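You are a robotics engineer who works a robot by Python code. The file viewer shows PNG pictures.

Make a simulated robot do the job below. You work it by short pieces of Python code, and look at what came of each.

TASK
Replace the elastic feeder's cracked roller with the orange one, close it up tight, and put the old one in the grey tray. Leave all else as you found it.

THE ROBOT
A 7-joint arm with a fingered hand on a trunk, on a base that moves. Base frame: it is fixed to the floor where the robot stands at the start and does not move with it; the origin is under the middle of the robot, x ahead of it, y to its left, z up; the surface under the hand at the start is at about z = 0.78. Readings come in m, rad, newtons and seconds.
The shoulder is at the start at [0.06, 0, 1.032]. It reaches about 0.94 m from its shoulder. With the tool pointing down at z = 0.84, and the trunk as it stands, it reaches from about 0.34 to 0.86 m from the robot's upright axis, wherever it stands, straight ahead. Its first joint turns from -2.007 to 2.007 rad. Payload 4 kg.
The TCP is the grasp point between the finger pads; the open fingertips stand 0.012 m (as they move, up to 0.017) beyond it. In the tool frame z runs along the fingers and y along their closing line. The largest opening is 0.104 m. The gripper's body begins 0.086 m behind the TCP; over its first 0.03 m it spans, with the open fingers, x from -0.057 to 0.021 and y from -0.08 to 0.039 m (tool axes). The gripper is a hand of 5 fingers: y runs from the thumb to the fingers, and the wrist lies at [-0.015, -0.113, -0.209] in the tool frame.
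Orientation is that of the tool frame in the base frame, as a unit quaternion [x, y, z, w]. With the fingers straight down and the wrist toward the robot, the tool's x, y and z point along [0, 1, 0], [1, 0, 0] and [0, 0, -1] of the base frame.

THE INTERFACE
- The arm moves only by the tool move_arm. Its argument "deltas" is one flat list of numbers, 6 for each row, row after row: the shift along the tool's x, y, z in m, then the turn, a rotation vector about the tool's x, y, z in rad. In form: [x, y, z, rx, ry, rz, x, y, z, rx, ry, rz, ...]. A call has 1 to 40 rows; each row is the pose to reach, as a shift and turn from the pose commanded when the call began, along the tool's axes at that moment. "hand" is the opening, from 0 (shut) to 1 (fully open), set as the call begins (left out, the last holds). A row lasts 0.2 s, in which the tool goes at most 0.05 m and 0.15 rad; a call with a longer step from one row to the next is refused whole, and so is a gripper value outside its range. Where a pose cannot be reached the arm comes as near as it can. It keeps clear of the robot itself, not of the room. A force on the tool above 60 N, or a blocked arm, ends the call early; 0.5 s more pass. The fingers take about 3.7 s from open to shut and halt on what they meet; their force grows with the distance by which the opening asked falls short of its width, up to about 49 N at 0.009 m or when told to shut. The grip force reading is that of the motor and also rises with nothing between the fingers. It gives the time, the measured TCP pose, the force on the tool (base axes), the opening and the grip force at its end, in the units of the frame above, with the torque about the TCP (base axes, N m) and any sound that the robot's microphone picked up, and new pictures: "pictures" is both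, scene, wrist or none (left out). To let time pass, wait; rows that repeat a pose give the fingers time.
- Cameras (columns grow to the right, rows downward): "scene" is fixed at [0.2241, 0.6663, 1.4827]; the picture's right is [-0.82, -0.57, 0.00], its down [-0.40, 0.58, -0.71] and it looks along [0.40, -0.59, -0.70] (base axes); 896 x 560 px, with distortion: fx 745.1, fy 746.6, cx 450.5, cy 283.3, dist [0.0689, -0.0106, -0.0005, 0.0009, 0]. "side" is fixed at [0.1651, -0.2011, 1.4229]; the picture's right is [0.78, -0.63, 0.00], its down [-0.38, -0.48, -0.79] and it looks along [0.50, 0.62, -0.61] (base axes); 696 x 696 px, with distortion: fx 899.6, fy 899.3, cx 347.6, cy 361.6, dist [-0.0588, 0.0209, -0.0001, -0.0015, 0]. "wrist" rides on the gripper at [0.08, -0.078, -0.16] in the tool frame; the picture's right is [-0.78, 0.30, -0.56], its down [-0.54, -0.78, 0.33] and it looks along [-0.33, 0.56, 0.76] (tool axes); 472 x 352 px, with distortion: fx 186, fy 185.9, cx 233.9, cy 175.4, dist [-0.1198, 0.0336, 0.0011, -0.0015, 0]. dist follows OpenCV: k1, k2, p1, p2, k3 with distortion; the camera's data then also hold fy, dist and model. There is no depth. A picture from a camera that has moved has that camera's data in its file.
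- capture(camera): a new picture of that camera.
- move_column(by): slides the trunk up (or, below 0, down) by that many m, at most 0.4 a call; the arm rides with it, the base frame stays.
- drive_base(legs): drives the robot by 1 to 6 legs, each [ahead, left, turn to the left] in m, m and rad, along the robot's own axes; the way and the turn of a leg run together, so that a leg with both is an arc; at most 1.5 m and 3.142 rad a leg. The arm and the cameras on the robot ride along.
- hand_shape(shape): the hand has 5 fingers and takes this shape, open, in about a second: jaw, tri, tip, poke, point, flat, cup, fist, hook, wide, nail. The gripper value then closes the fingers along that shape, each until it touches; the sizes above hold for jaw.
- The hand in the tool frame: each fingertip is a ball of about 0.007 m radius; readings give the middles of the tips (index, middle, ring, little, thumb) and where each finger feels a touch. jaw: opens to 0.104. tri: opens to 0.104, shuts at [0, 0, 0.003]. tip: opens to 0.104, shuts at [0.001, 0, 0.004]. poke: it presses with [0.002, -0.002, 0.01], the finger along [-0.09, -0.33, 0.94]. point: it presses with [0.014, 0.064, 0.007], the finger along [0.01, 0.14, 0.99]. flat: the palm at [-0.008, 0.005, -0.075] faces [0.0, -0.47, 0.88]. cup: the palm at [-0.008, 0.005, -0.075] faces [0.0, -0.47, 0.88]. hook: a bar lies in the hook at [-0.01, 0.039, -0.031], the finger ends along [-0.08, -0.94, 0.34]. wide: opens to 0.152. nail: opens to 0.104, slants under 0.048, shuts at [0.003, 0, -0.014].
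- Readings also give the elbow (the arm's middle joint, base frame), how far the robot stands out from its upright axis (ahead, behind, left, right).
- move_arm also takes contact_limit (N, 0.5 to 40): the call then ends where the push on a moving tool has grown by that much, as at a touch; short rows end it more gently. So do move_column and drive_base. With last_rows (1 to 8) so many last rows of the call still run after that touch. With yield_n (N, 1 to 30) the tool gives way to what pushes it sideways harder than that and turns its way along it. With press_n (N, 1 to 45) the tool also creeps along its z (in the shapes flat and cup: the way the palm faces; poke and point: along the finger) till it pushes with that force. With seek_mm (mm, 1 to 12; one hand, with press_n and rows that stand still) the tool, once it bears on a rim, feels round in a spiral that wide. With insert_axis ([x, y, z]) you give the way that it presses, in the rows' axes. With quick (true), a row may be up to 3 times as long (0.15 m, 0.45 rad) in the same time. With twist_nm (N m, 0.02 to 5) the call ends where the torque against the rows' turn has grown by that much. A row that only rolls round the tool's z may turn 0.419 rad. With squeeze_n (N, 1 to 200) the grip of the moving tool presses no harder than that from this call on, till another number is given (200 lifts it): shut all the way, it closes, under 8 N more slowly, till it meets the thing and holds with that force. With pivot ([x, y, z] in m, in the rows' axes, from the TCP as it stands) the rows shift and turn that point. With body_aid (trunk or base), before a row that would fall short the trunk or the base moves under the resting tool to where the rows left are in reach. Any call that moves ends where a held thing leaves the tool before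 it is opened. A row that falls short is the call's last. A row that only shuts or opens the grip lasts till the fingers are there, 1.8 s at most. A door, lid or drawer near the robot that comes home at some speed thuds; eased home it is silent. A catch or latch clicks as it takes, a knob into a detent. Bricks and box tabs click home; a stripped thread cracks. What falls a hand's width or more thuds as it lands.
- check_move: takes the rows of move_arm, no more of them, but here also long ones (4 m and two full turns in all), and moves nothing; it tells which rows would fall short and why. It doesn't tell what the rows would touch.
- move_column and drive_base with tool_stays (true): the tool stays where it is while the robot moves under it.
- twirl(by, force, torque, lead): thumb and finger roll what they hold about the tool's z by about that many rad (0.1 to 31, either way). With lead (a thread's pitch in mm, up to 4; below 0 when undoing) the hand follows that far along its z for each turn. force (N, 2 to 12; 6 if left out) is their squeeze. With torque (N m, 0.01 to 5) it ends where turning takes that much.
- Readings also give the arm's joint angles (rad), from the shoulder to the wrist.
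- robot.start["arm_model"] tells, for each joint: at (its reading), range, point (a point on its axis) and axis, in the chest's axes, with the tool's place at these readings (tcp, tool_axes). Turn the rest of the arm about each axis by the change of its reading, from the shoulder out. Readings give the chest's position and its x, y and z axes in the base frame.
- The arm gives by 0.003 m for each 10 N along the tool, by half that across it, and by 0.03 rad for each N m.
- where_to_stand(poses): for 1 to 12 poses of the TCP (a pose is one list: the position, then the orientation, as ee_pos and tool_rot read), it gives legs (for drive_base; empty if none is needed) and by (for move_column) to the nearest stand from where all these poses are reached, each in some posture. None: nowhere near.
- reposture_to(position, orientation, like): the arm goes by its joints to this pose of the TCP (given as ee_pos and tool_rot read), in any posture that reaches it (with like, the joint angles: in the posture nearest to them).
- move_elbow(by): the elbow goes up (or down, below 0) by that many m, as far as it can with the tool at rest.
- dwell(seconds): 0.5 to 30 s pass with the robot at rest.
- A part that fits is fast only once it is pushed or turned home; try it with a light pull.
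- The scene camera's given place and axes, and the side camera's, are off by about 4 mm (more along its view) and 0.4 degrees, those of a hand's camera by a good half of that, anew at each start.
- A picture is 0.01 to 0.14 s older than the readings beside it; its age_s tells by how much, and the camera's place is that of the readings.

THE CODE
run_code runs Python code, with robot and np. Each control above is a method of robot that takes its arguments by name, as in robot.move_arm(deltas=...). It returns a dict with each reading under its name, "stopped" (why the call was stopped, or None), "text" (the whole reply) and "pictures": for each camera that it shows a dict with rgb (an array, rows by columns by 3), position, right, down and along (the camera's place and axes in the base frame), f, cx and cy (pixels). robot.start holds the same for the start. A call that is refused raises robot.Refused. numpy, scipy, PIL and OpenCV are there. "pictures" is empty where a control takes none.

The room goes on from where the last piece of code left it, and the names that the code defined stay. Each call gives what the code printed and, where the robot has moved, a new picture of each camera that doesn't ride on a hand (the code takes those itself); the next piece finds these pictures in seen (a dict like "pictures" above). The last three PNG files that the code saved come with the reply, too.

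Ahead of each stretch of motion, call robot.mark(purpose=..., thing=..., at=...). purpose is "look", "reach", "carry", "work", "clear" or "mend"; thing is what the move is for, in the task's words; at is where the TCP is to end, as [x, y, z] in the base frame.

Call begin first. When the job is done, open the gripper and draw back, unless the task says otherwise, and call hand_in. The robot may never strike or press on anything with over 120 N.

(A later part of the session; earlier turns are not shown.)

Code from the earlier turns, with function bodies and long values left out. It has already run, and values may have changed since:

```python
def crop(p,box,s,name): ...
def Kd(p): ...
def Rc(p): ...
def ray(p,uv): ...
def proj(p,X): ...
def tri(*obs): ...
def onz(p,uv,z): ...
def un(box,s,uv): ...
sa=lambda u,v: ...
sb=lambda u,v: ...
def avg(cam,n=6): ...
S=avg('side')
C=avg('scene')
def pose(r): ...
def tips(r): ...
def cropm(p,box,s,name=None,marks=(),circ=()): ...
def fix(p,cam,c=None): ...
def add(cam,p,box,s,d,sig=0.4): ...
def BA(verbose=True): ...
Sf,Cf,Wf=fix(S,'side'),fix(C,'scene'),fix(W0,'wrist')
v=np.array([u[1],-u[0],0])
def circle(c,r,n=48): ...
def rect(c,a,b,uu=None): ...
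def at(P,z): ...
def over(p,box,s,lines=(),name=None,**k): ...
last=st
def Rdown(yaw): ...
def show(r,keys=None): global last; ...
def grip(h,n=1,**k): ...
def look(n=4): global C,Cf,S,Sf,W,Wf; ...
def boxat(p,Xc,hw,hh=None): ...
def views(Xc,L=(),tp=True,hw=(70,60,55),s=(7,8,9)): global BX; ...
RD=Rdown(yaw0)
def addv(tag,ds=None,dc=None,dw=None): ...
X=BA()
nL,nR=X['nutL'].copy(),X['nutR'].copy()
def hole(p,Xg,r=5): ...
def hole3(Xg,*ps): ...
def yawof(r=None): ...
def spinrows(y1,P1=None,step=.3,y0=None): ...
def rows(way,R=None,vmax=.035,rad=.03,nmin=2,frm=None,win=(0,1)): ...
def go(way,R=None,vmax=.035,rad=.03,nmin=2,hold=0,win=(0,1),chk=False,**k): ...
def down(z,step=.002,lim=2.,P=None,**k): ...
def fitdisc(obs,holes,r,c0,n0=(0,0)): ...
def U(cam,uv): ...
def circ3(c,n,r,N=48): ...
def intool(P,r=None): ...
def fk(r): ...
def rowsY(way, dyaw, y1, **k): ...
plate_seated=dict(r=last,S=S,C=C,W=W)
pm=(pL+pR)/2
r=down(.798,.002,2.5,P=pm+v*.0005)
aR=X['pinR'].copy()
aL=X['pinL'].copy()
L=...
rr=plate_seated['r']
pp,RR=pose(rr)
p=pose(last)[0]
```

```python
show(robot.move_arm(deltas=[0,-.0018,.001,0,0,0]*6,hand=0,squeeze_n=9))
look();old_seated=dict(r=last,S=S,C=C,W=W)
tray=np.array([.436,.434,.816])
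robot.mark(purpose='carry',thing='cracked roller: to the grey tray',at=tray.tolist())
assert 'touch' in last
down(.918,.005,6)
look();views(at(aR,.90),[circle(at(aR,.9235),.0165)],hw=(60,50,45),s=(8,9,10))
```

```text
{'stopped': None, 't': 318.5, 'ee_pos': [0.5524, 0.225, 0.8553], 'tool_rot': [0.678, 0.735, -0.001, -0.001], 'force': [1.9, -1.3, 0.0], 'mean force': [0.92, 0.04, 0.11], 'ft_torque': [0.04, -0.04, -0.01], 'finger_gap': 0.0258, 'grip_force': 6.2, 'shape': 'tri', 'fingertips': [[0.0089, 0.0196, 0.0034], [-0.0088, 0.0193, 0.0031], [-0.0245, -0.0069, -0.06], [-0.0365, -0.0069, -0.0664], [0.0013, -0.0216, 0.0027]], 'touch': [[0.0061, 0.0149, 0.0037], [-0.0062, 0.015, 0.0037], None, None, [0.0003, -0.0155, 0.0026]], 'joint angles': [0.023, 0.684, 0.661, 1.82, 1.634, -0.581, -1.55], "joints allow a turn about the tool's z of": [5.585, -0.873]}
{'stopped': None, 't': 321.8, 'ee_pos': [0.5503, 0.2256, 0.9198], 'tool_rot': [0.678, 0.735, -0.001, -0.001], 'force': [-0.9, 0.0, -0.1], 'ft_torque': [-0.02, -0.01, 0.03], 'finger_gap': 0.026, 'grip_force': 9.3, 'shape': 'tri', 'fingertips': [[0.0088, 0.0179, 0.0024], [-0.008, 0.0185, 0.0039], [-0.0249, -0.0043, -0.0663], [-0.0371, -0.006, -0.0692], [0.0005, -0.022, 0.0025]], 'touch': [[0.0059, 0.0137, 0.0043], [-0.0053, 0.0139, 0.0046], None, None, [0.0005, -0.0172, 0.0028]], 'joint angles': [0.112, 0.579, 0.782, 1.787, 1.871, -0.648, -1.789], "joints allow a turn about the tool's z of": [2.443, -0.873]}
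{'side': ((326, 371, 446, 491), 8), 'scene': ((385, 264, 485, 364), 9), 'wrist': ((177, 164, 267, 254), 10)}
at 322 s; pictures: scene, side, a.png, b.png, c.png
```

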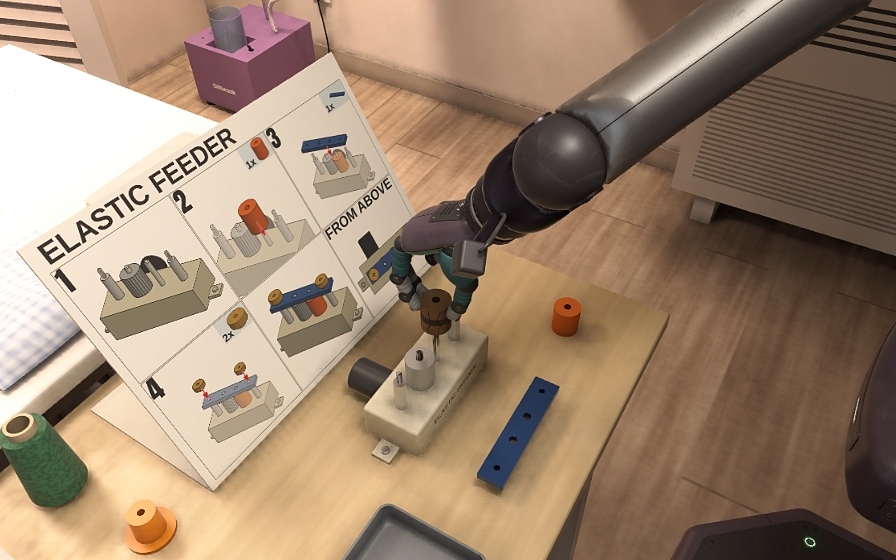

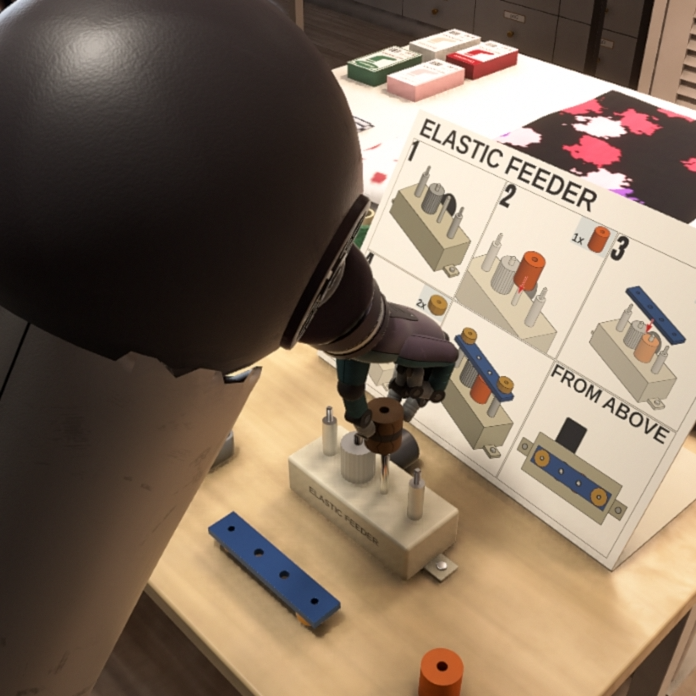

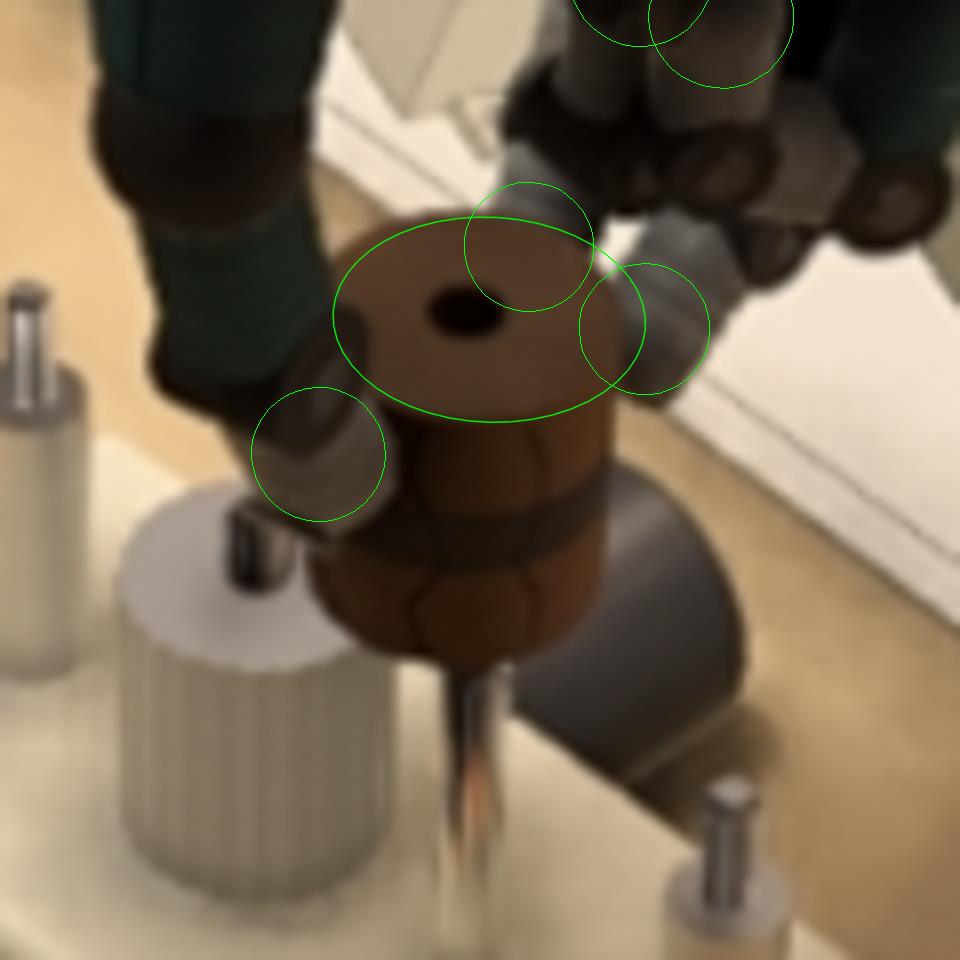

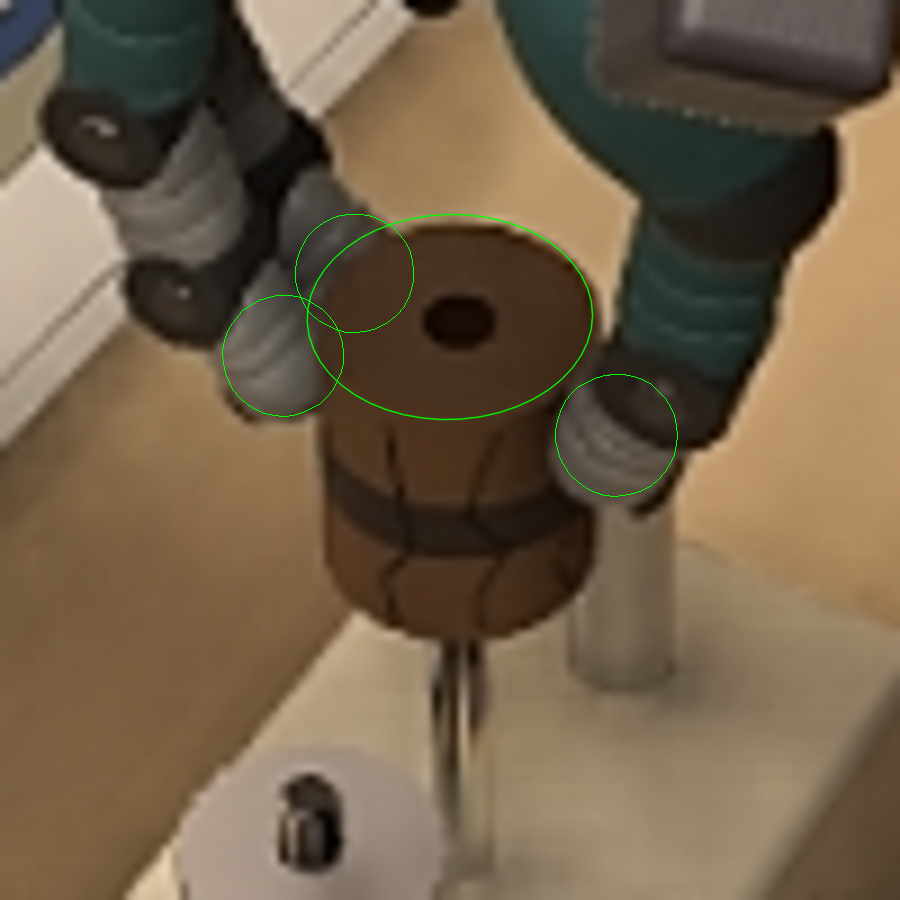

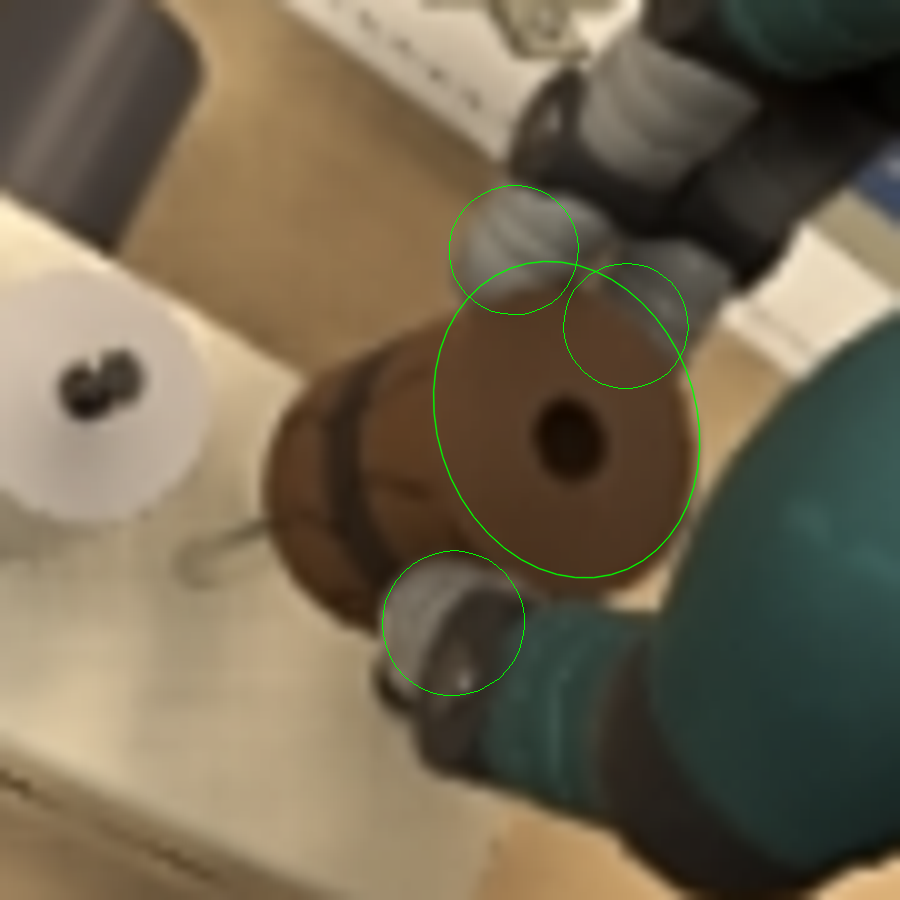

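```python
p=pose(last)[0]
go([at(p,.94),at(tray,.93),at(tray,.827)],RD,rad=.06,chk=True)
assert last['stopped'] is None and 'touch' in last
r=down(.808,.0025,2.5)
if r['stopped']:
    robot.mark(purpose='clear',thing='cracked roller',at=at(tray,.87).tolist())
    grip(.47)
look();views(at(tray,.81),[],tp=False,hw=(90,70,70),s=(5,6,6))
```

```text
{'stopped': None, 't': 325.2, 'ee_pos': [0.4382, 0.434, 0.8268], 'tool_rot': [0.681, 0.732, 0.001, 0.0], 'force': [0.3, 0.2, -0.7], 'ft_torque': [0.01, 0.01, -0.05], 'finger_gap': 0.0253, 'grip_force': 8.5, 'shape': 'tri', 'fingertips': [[0.0085, 0.0187, 0.0042], [-0.0086, 0.0184, 0.0036], [-0.0249, -0.0043, -0.0663], [-0.0371, -0.006, -0.0692], [0.0012, -0.0218, 0.0037]], 'touch': [[0.007, 0.0138, 0.0037], [-0.0063, 0.0138, 0.0041], None, None, [0.0007, -0.0158, 0.003]], 'joint angles': [-0.518, 0.89, 0.695, 1.606, 1.639, -0.958, -1.234], "joints allow a turn about the tool's z of": [2.094, -1.222]}
{'stopped': "stopped in row 7: the force on the tool changed by as much as was asked; the commanded pose now lies on the row's line, as far along as the tool got", 't': 327.1, 'ee_pos': [0.4384, 0.4356, 0.8154], 'tool_rot': [0.681, 0.732, 0.001, 0.0], 'force': [-0.5, -0.2, 1.5], 'ft_torque': [0.05, -0.03, -0.01], 'finger_gap': 0.0247, 'grip_force': 9.1, 'shape': 'tri', 'fingertips': [[0.0085, 0.0187, 0.0042], [-0.0086, 0.0184, 0.0036], [-0.0249, -0.0043, -0.0663], [-0.0371, -0.006, -0.0692], [-0.0001, -0.022, 0.0031]], 'touch': [[0.0063, 0.0152, 0.004], [-0.0063, 0.0141, 0.0034], None, None, [-0.0003, -0.0153, 0.0033]], 'joint angles': [-0.527, 0.911, 0.684, 1.602, 1.618, -0.951, -1.213], "joints allow a turn about the tool's z of": [2.094, -0.873], 'stopped in row 7': "the force on the tool changed by as much as was asked; the commanded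 pose now lies on the row's line, as far along as the tool got"}
{'stopped': None, 't': 328.8, 'ee_pos': [0.4388, 0.4344, 0.816], 'tool_rot': [0.681, 0.732, 0.001, 0.0], 'force': [0.0, 0.2, 0.5], 'mean force': [-0.02, 0.04, 0.36], 'ft_torque': [0.0, 0.01, -0.01], 'finger_gap': 0.0496, 'grip_force': 0.1, 'shape': 'tri', 'fingertips': [[0.0093, 0.0315, 0.0038], [-0.0086, 0.0319, 0.0031], [-0.025, -0.0066, -0.0556], [-0.0367, -0.0082, -0.0642], [-0.0007, -0.0326, 0.0033]], 'joint angles': [-0.525, 0.911, 0.682, 1.602, 1.618, -0.951, -1.213], "joints allow a turn about the tool's z of": [2.094, -0.873]}
{'side': ((69, 346, 249, 526), 5), 'scene': ((337, 504, 477, 644), 6), 'wrist': ((157, 140, 297, 280), 6)}
at 329 s; pictures: scene, side, a.png, b.png, c.png
```

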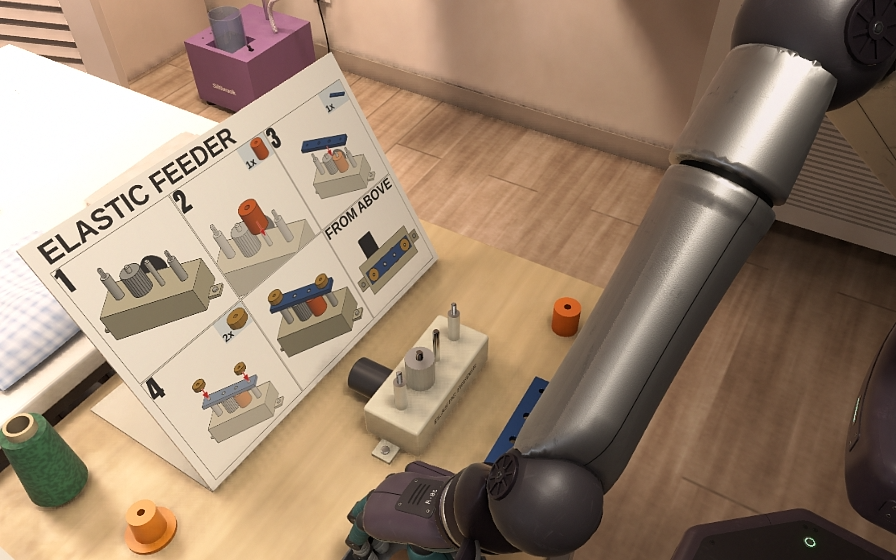

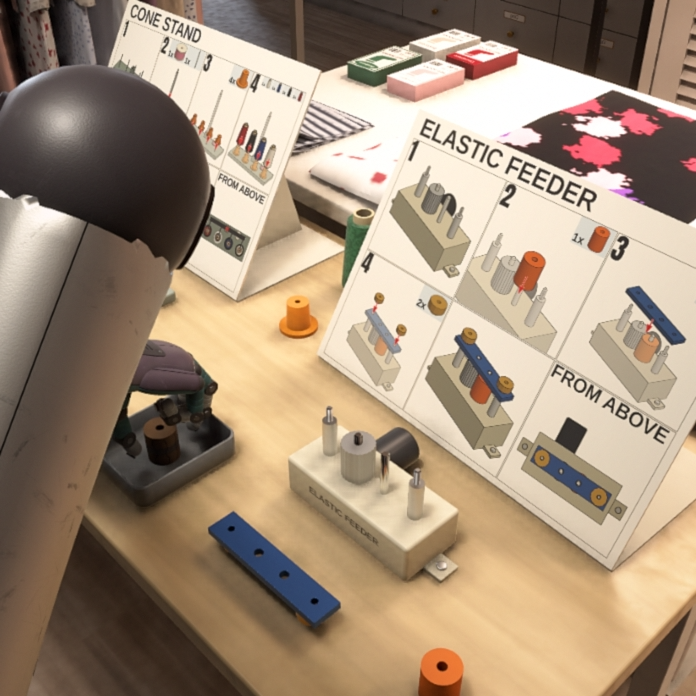

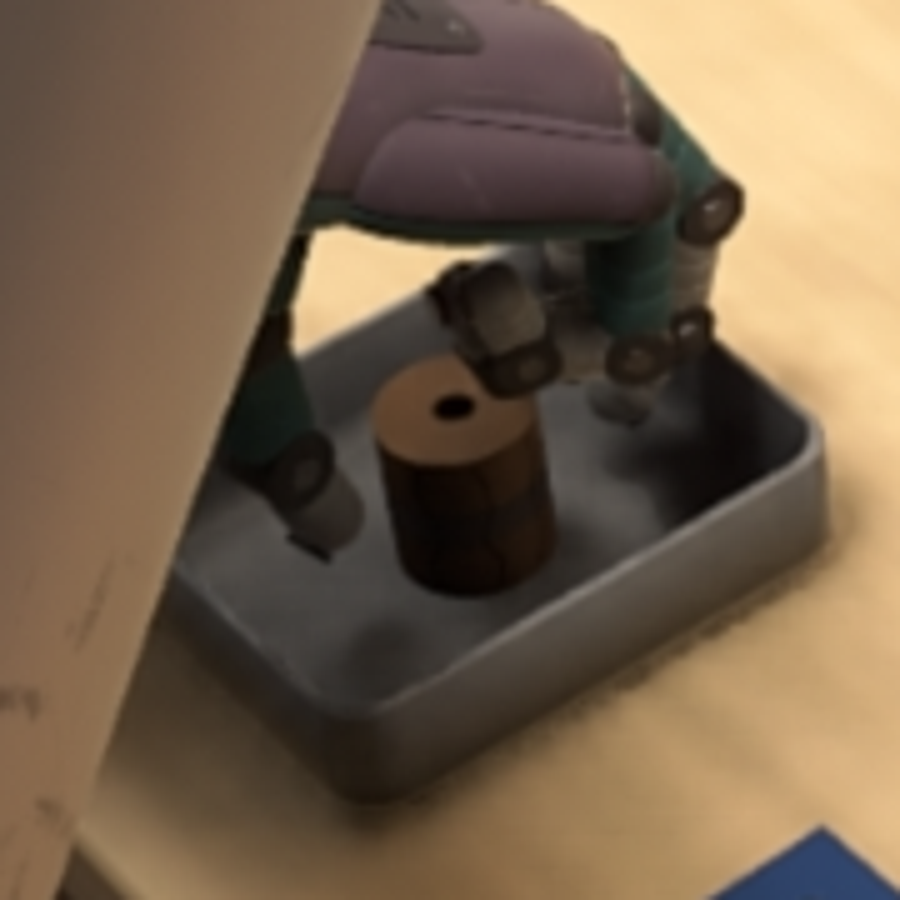

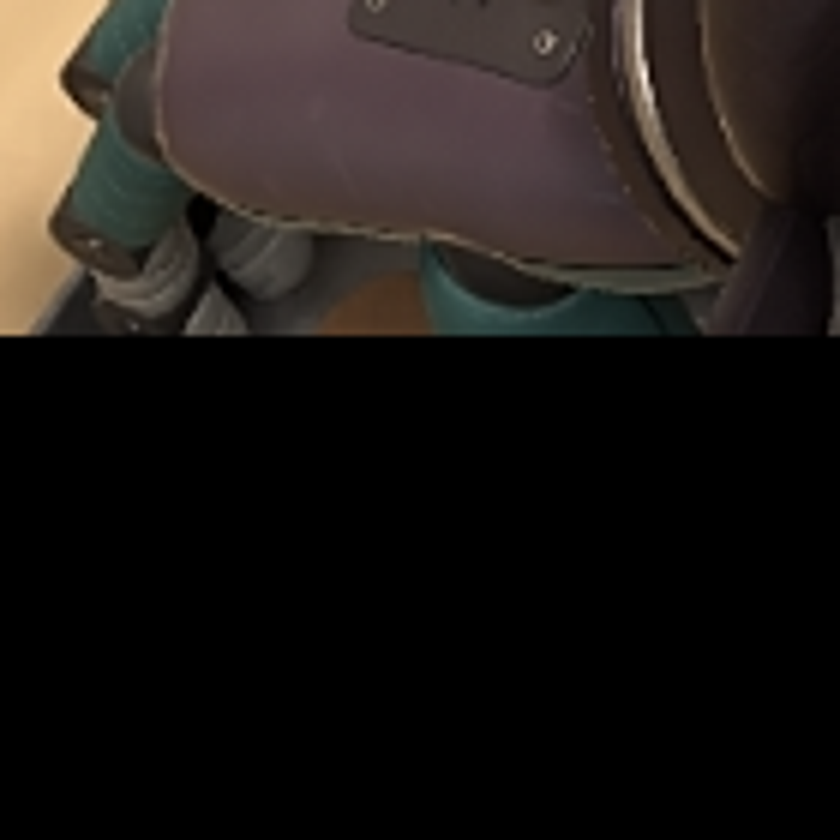

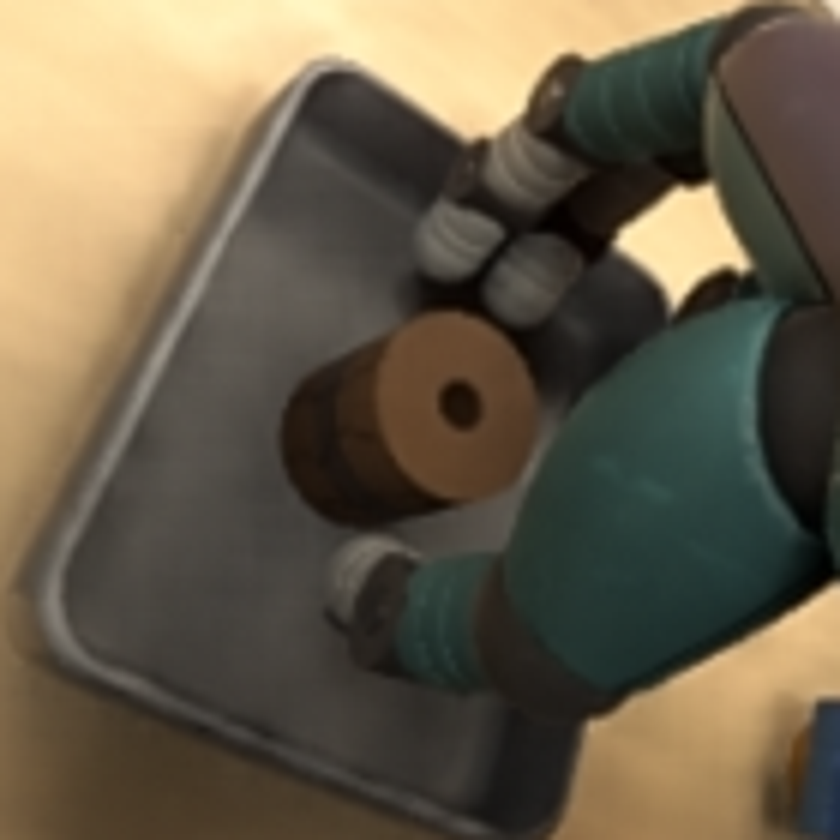

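```python
Sbare,Cbare=S,C
oR=hole3(X['orange'],Sf,Cf)[0];print(oR,X['orange']);oR=X['orange'].copy()
robot.mark(purpose='reach',thing='orange roller',at=at(oR,.812).tolist())
p=pose(last)[0]
go([at(p,.905),at(oR,.905),at(oR,.834)],RD,rad=.06,vmax=.045,chk=True)
go([at(oR,.812)],RD,nmin=4,hand=.43)
look();views(at(oR,.81),[circle(oR,.0165)],hw=(60,50,45),s=(8,9,10))
```

```text
[0.4712 0.0614 0.8182] [0.4714 0.0614 0.8181]
{'stopped': None, 't': 332.9, 'ee_pos': [0.4685, 0.06, 0.8329], 'tool_rot': [0.682, 0.731, -0.002, -0.001], 'force': [-0.8, -0.8, 0.1], 'ft_torque': [0.01, -0.03, -0.01], 'finger_gap': 0.0496, 'grip_force': 0.1, 'shape': 'tri', 'fingertips': [[0.0093, 0.0315, 0.0038], [-0.0086, 0.0319, 0.0031], [-0.025, -0.0066, -0.0556], [-0.0369, -0.0088, -0.0621], [-0.0002, -0.0316, 0.0026]], 'joint angles': [0.49, 0.499, 0.691, 2.258, 1.005, -0.342, -1.117], "joints allow a turn about the tool's z of": [5.934, -4.014]}
{'stopped': None, 't': 334.0, 'ee_pos': [0.4731, 0.0609, 0.8121], 'tool_rot': [0.679, 0.734, 0.002, 0.0], 'force': [0.5, 0.5, -0.9], 'ft_torque': [0.0, -0.01, -0.02], 'finger_gap': 0.0449, 'grip_force': 0.2, 'shape': 'tri', 'fingertips': [[0.0093, 0.0286, 0.0036], [-0.0087, 0.0303, 0.0033], [-0.025, -0.0066, -0.0556], [-0.0369, -0.0088, -0.0621], [0.0001, -0.0307, 0.0029]], 'joint angles': [0.513, 0.606, 0.719, 2.251, 0.874, -0.421, -1.044], "joints allow a turn about the tool's z of": [5.934, -4.014]}
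{'side': ((381, 612, 501, 732), 8), 'scene': ((516, 261, 616, 361), 9), 'wrist': ((183, 164, 273, 254), 10)}
at 334 s; pictures: scene, side, a.png, b.png, c.png
```

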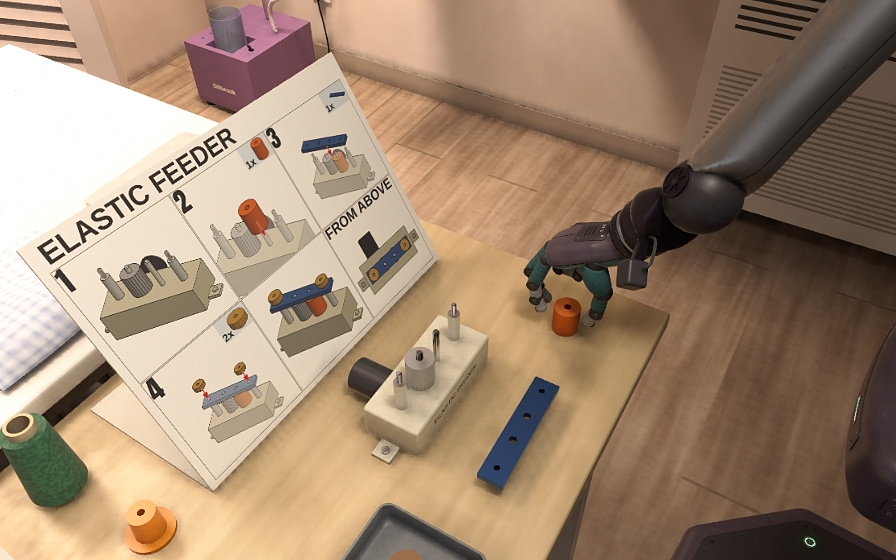

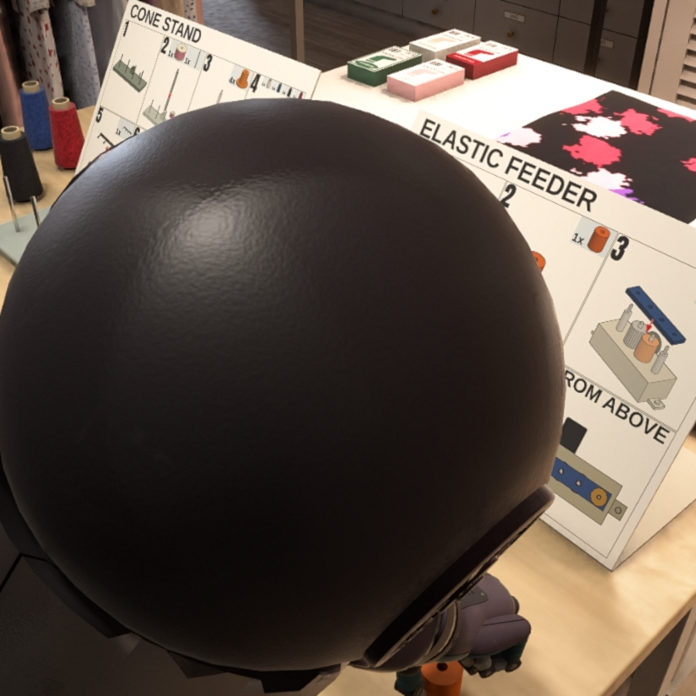

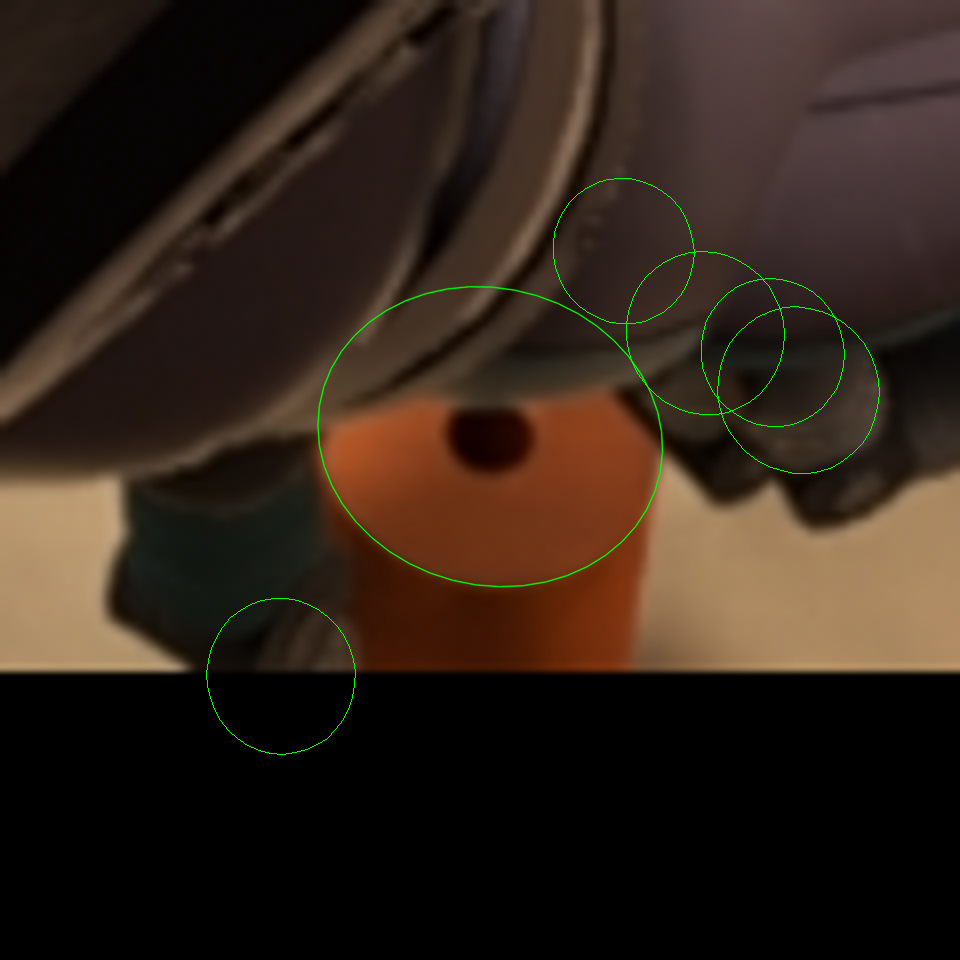

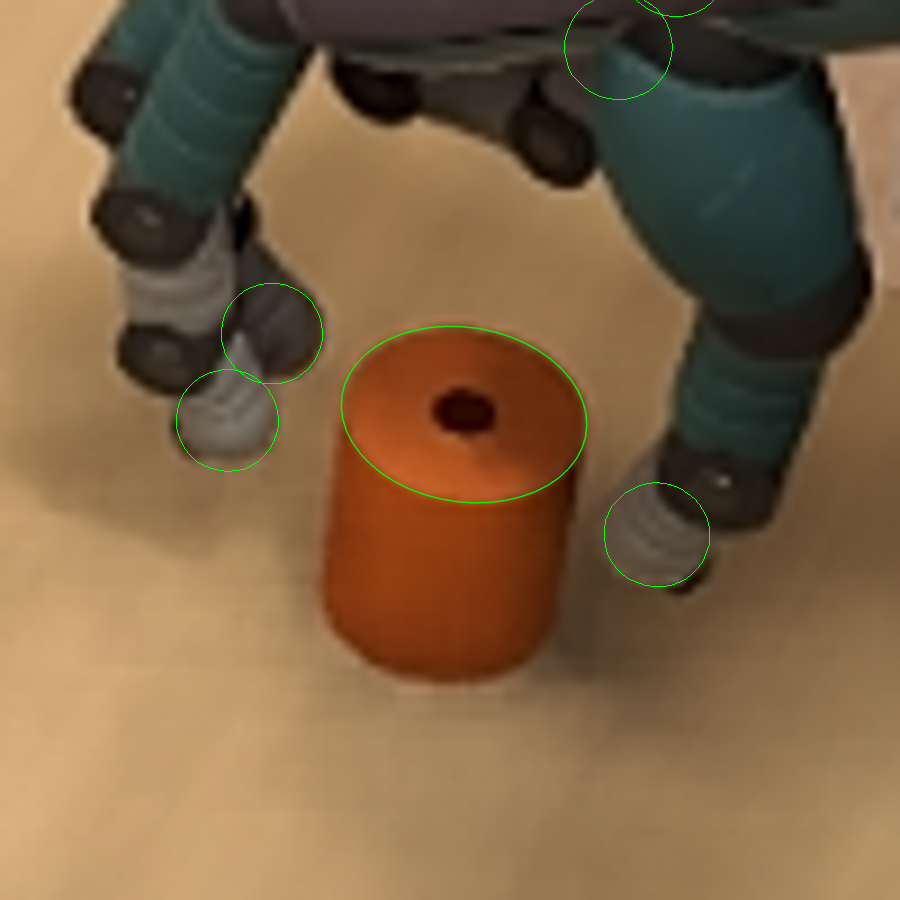

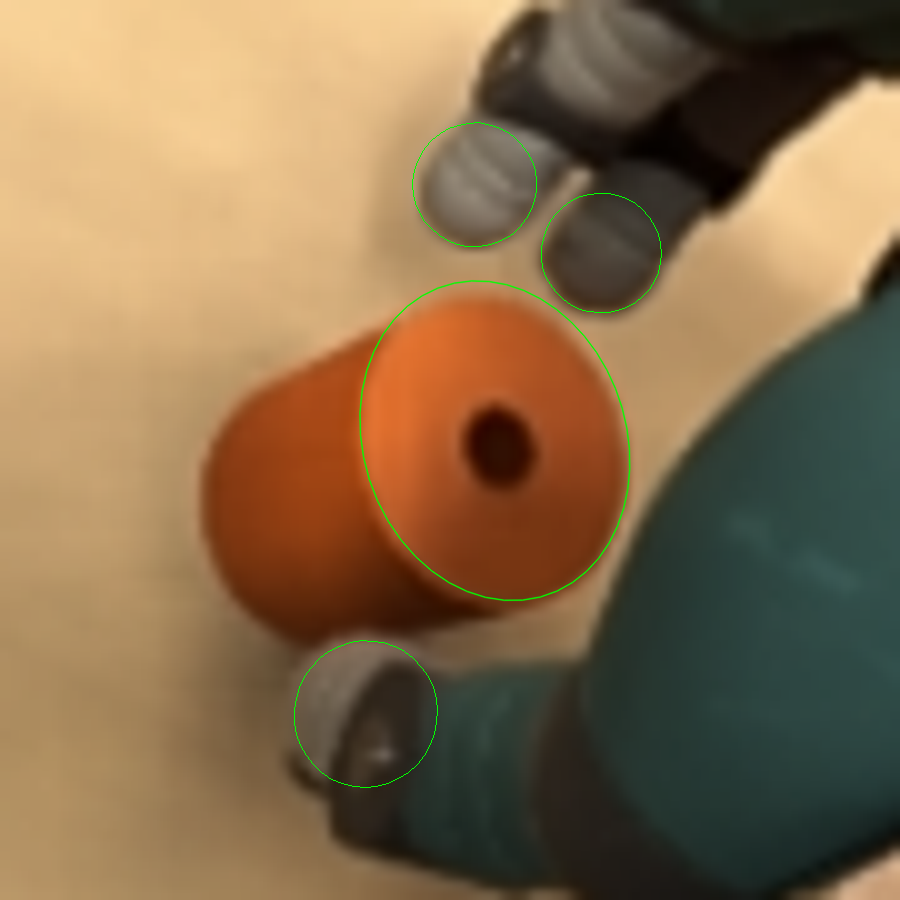

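```python
show(robot.move_arm(deltas=[.0003,-.001,0,0,0,0]*7,hand=0,squeeze_n=9))
assert 'touch' in last
robot.mark(purpose='carry',thing='orange roller: onto the feeder axle',at=at(aR,.856).tolist())
p=pose(last)[0];tg=aR+v*.0008
go([at(p,.95),at(tg,.95),at(tg,.911)],RD,rad=.05,chk=True)
look();views(at(aR,.90),[circle(at(aR,.917),.0165),circle(at(aR,.8795),.0165)],tp=False,hw=(50,40,45),s=(10,12,10))
```

```text
{'stopped': None, 't': 336.0, 'ee_pos': [0.4719, 0.0608, 0.8117], 'tool_rot': [0.679, 0.734, 0.002, 0.0], 'force': [0.2, -0.8, 0.2], 'mean force': [0.07, -0.14, 0.22], 'ft_torque': [-0.01, 0.02, 0.01], 'finger_gap': 0.0234, 'grip_force': 6.4, 'shape': 'tri', 'fingertips': [[0.0088, 0.0177, 0.0038], [-0.009, 0.0187, 0.0041], [-0.0252, -0.0071, -0.0633], [-0.0351, -0.0068, -0.0679], [-0.0005, -0.0218, 0.0033]], 'touch': [[0.0057, 0.0143, 0.0035], [-0.0062, 0.0155, 0.0035], None, None, [0.0003, -0.0165, 0.0032]], 'joint angles': [0.517, 0.607, 0.721, 2.255, 0.869, -0.426, -1.038], "joints allow a turn about the tool's z of": [5.934, -4.014]}
{'stopped': None, 't': 339.8, 'ee_pos': [0.5528, 0.2279, 0.91], 'tool_rot': [0.679, 0.734, 0.002, 0.0], 'force': [-0.6, -0.1, -0.7], 'ft_torque': [-0.01, 0.01, 0.0], 'finger_gap': 0.0237, 'grip_force': 7.0, 'shape': 'tri', 'fingertips': [[0.0088, 0.0177, 0.0038], [-0.009, 0.0187, 0.0041], [-0.0249, -0.0039, -0.0662], [-0.0377, -0.0057, -0.0707], [-0.0005, -0.0218, 0.0033]], 'touch': [[0.0055, 0.0138, 0.0034], [-0.0057, 0.0151, 0.0042], None, None, [0.0006, -0.0168, 0.0025]], 'joint angles': [0.066, 0.583, 0.728, 1.787, 1.857, -0.62, -1.758], "joints allow a turn about the tool's z of": [2.618, -0.873]}
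{'side': ((336, 381, 436, 481), 10), 'scene': ((395, 274, 475, 354), 12), 'wrist': ((183, 167, 273, 257), 10)}
at 340 s; pictures: scene, side, a.png, b.png, c.png
```

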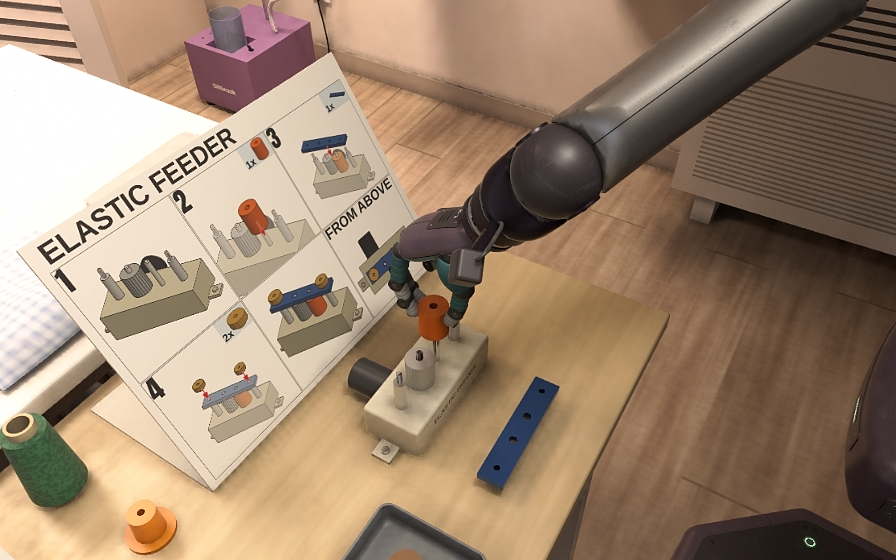

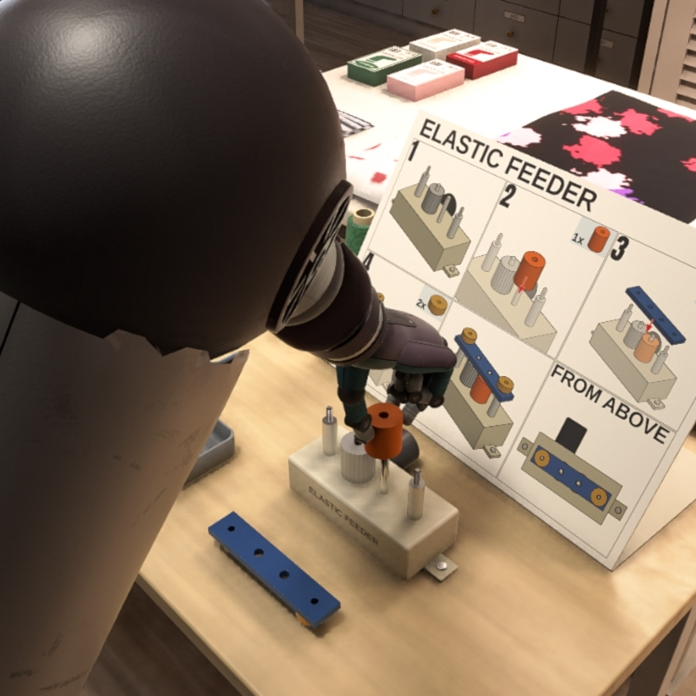

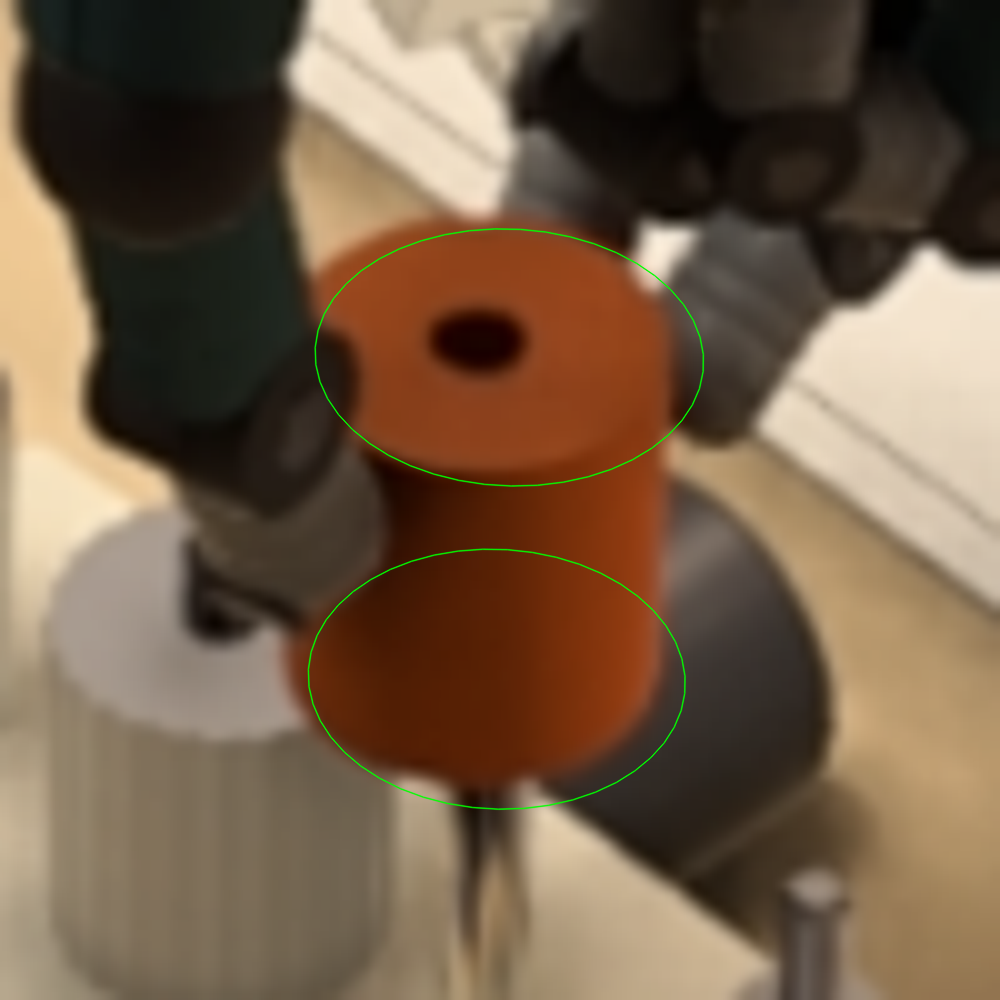

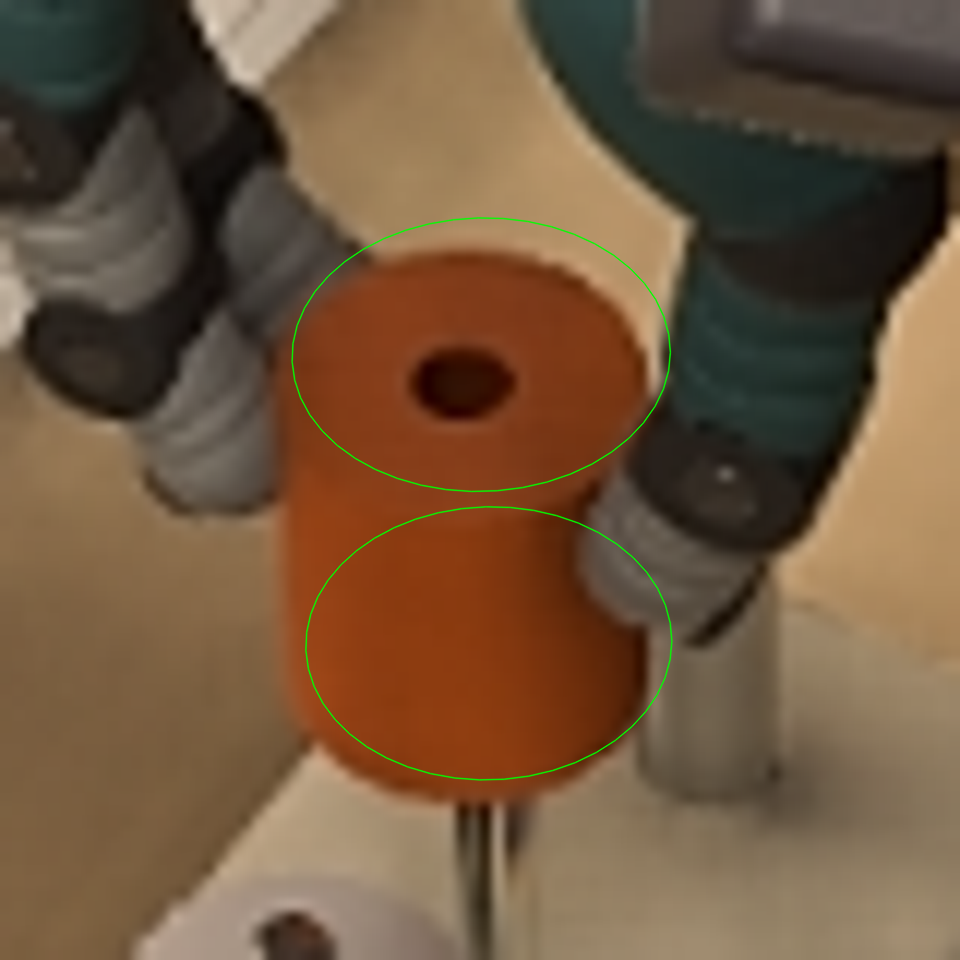

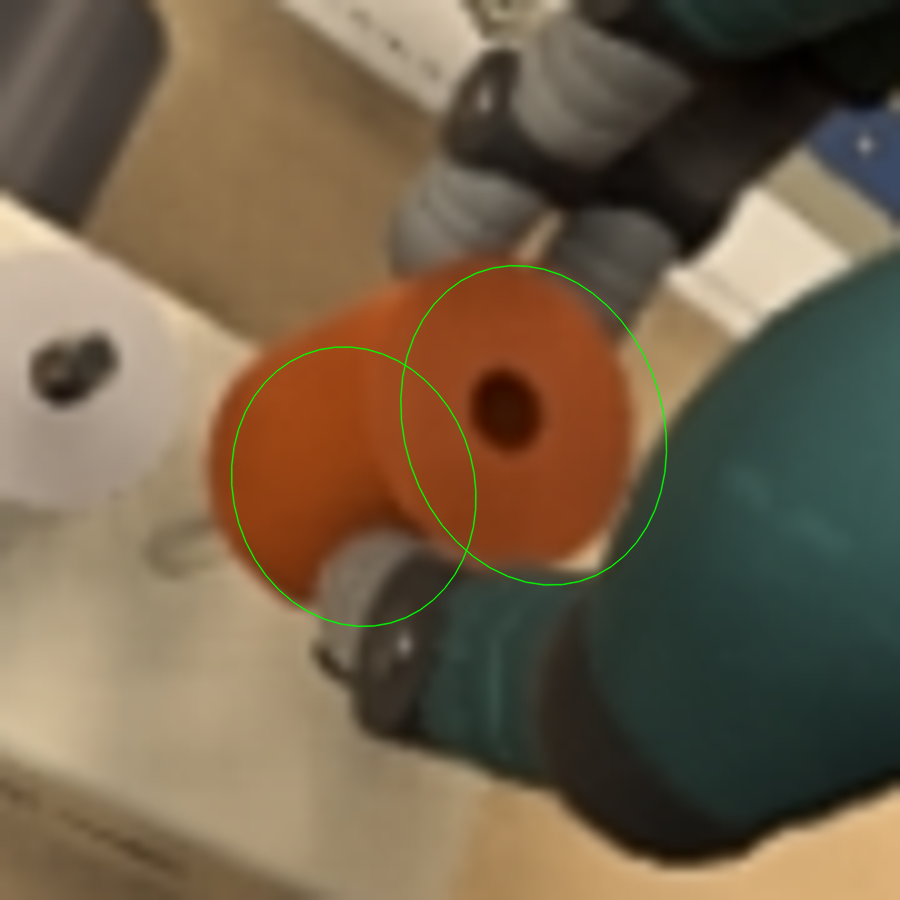

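```python
top=tri((Sf,U('side',(478,342))),(Cf,U('scene',(462,383))))
bs=proj(Sf,at(aR,.8795))[0]+np.array([-24.5,-19])/10;bc=proj(Cf,at(aR,.8795))[0]+np.array([-22,23])/12
bot=tri((Sf,bs),(Cf,bc));print(top,bot,aR)
err=at(aR,0)-at(.7*bot[0]+.3*top[0],0);print(err)
R0=pose(last)[1]
rw=[R0.T@(err*.6+[0,0,-.001]),R0.T@(err+[0,0,-.002])]+[R0.T@(err+[0,0,-.002-.0015*i]) for i in range(1,10)]
show(robot.move_arm(deltas=np.c_[rw,np.zeros((len(rw),3))].ravel().tolist(),contact_limit=3))
look();views(at(aR,.89),[circle(at(aR,.9015),.0165),circle(at(aR,.864),.0165)],tp=False,hw=(50,40,45),s=(10,12,10))
```

```text
(array([0.5512, 0.2278, 0.9163]), array([0., 0.])) (array([0.5517, 0.2277, 0.8794]), array([0., 0.])) [0.5517 0.2244 0.8735]
[ 0.0001 -0.0033  0.    ]
{'stopped': None, 't': 342.4, 'ee_pos': [0.5526, 0.2226, 0.8957], 'tool_rot': [0.679, 0.734, 0.002, 0.0], 'force': [0.6, 0.6, -0.7], 'ft_torque': [0.0, 0.0, 0.02], 'finger_gap': 0.0241, 'grip_force': 6.3, 'shape': 'tri', 'fingertips': [[0.0088, 0.0177, 0.0038], [-0.009, 0.0187, 0.0041], [-0.0249, -0.0039, -0.0662], [-0.0377, -0.0057, -0.0707], [0.0007, -0.0221, 0.0031]], 'touch': [[0.0052, 0.0142, 0.0044], [-0.0052, 0.0149, 0.0044], None, None, [0.0007, -0.017, 0.0029]], 'joint angles': [0.058, 0.602, 0.7, 1.805, 1.803, -0.593, -1.709], "joints allow a turn about the tool's z of": [5.585, -0.873]}
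{'side': ((336, 389, 436, 489), 10), 'scene': ((395, 280, 475, 360), 12), 'wrist': ((182, 164, 272, 254), 10)}
at 342 s; pictures: scene, side, a.png, b.png, c.png
```

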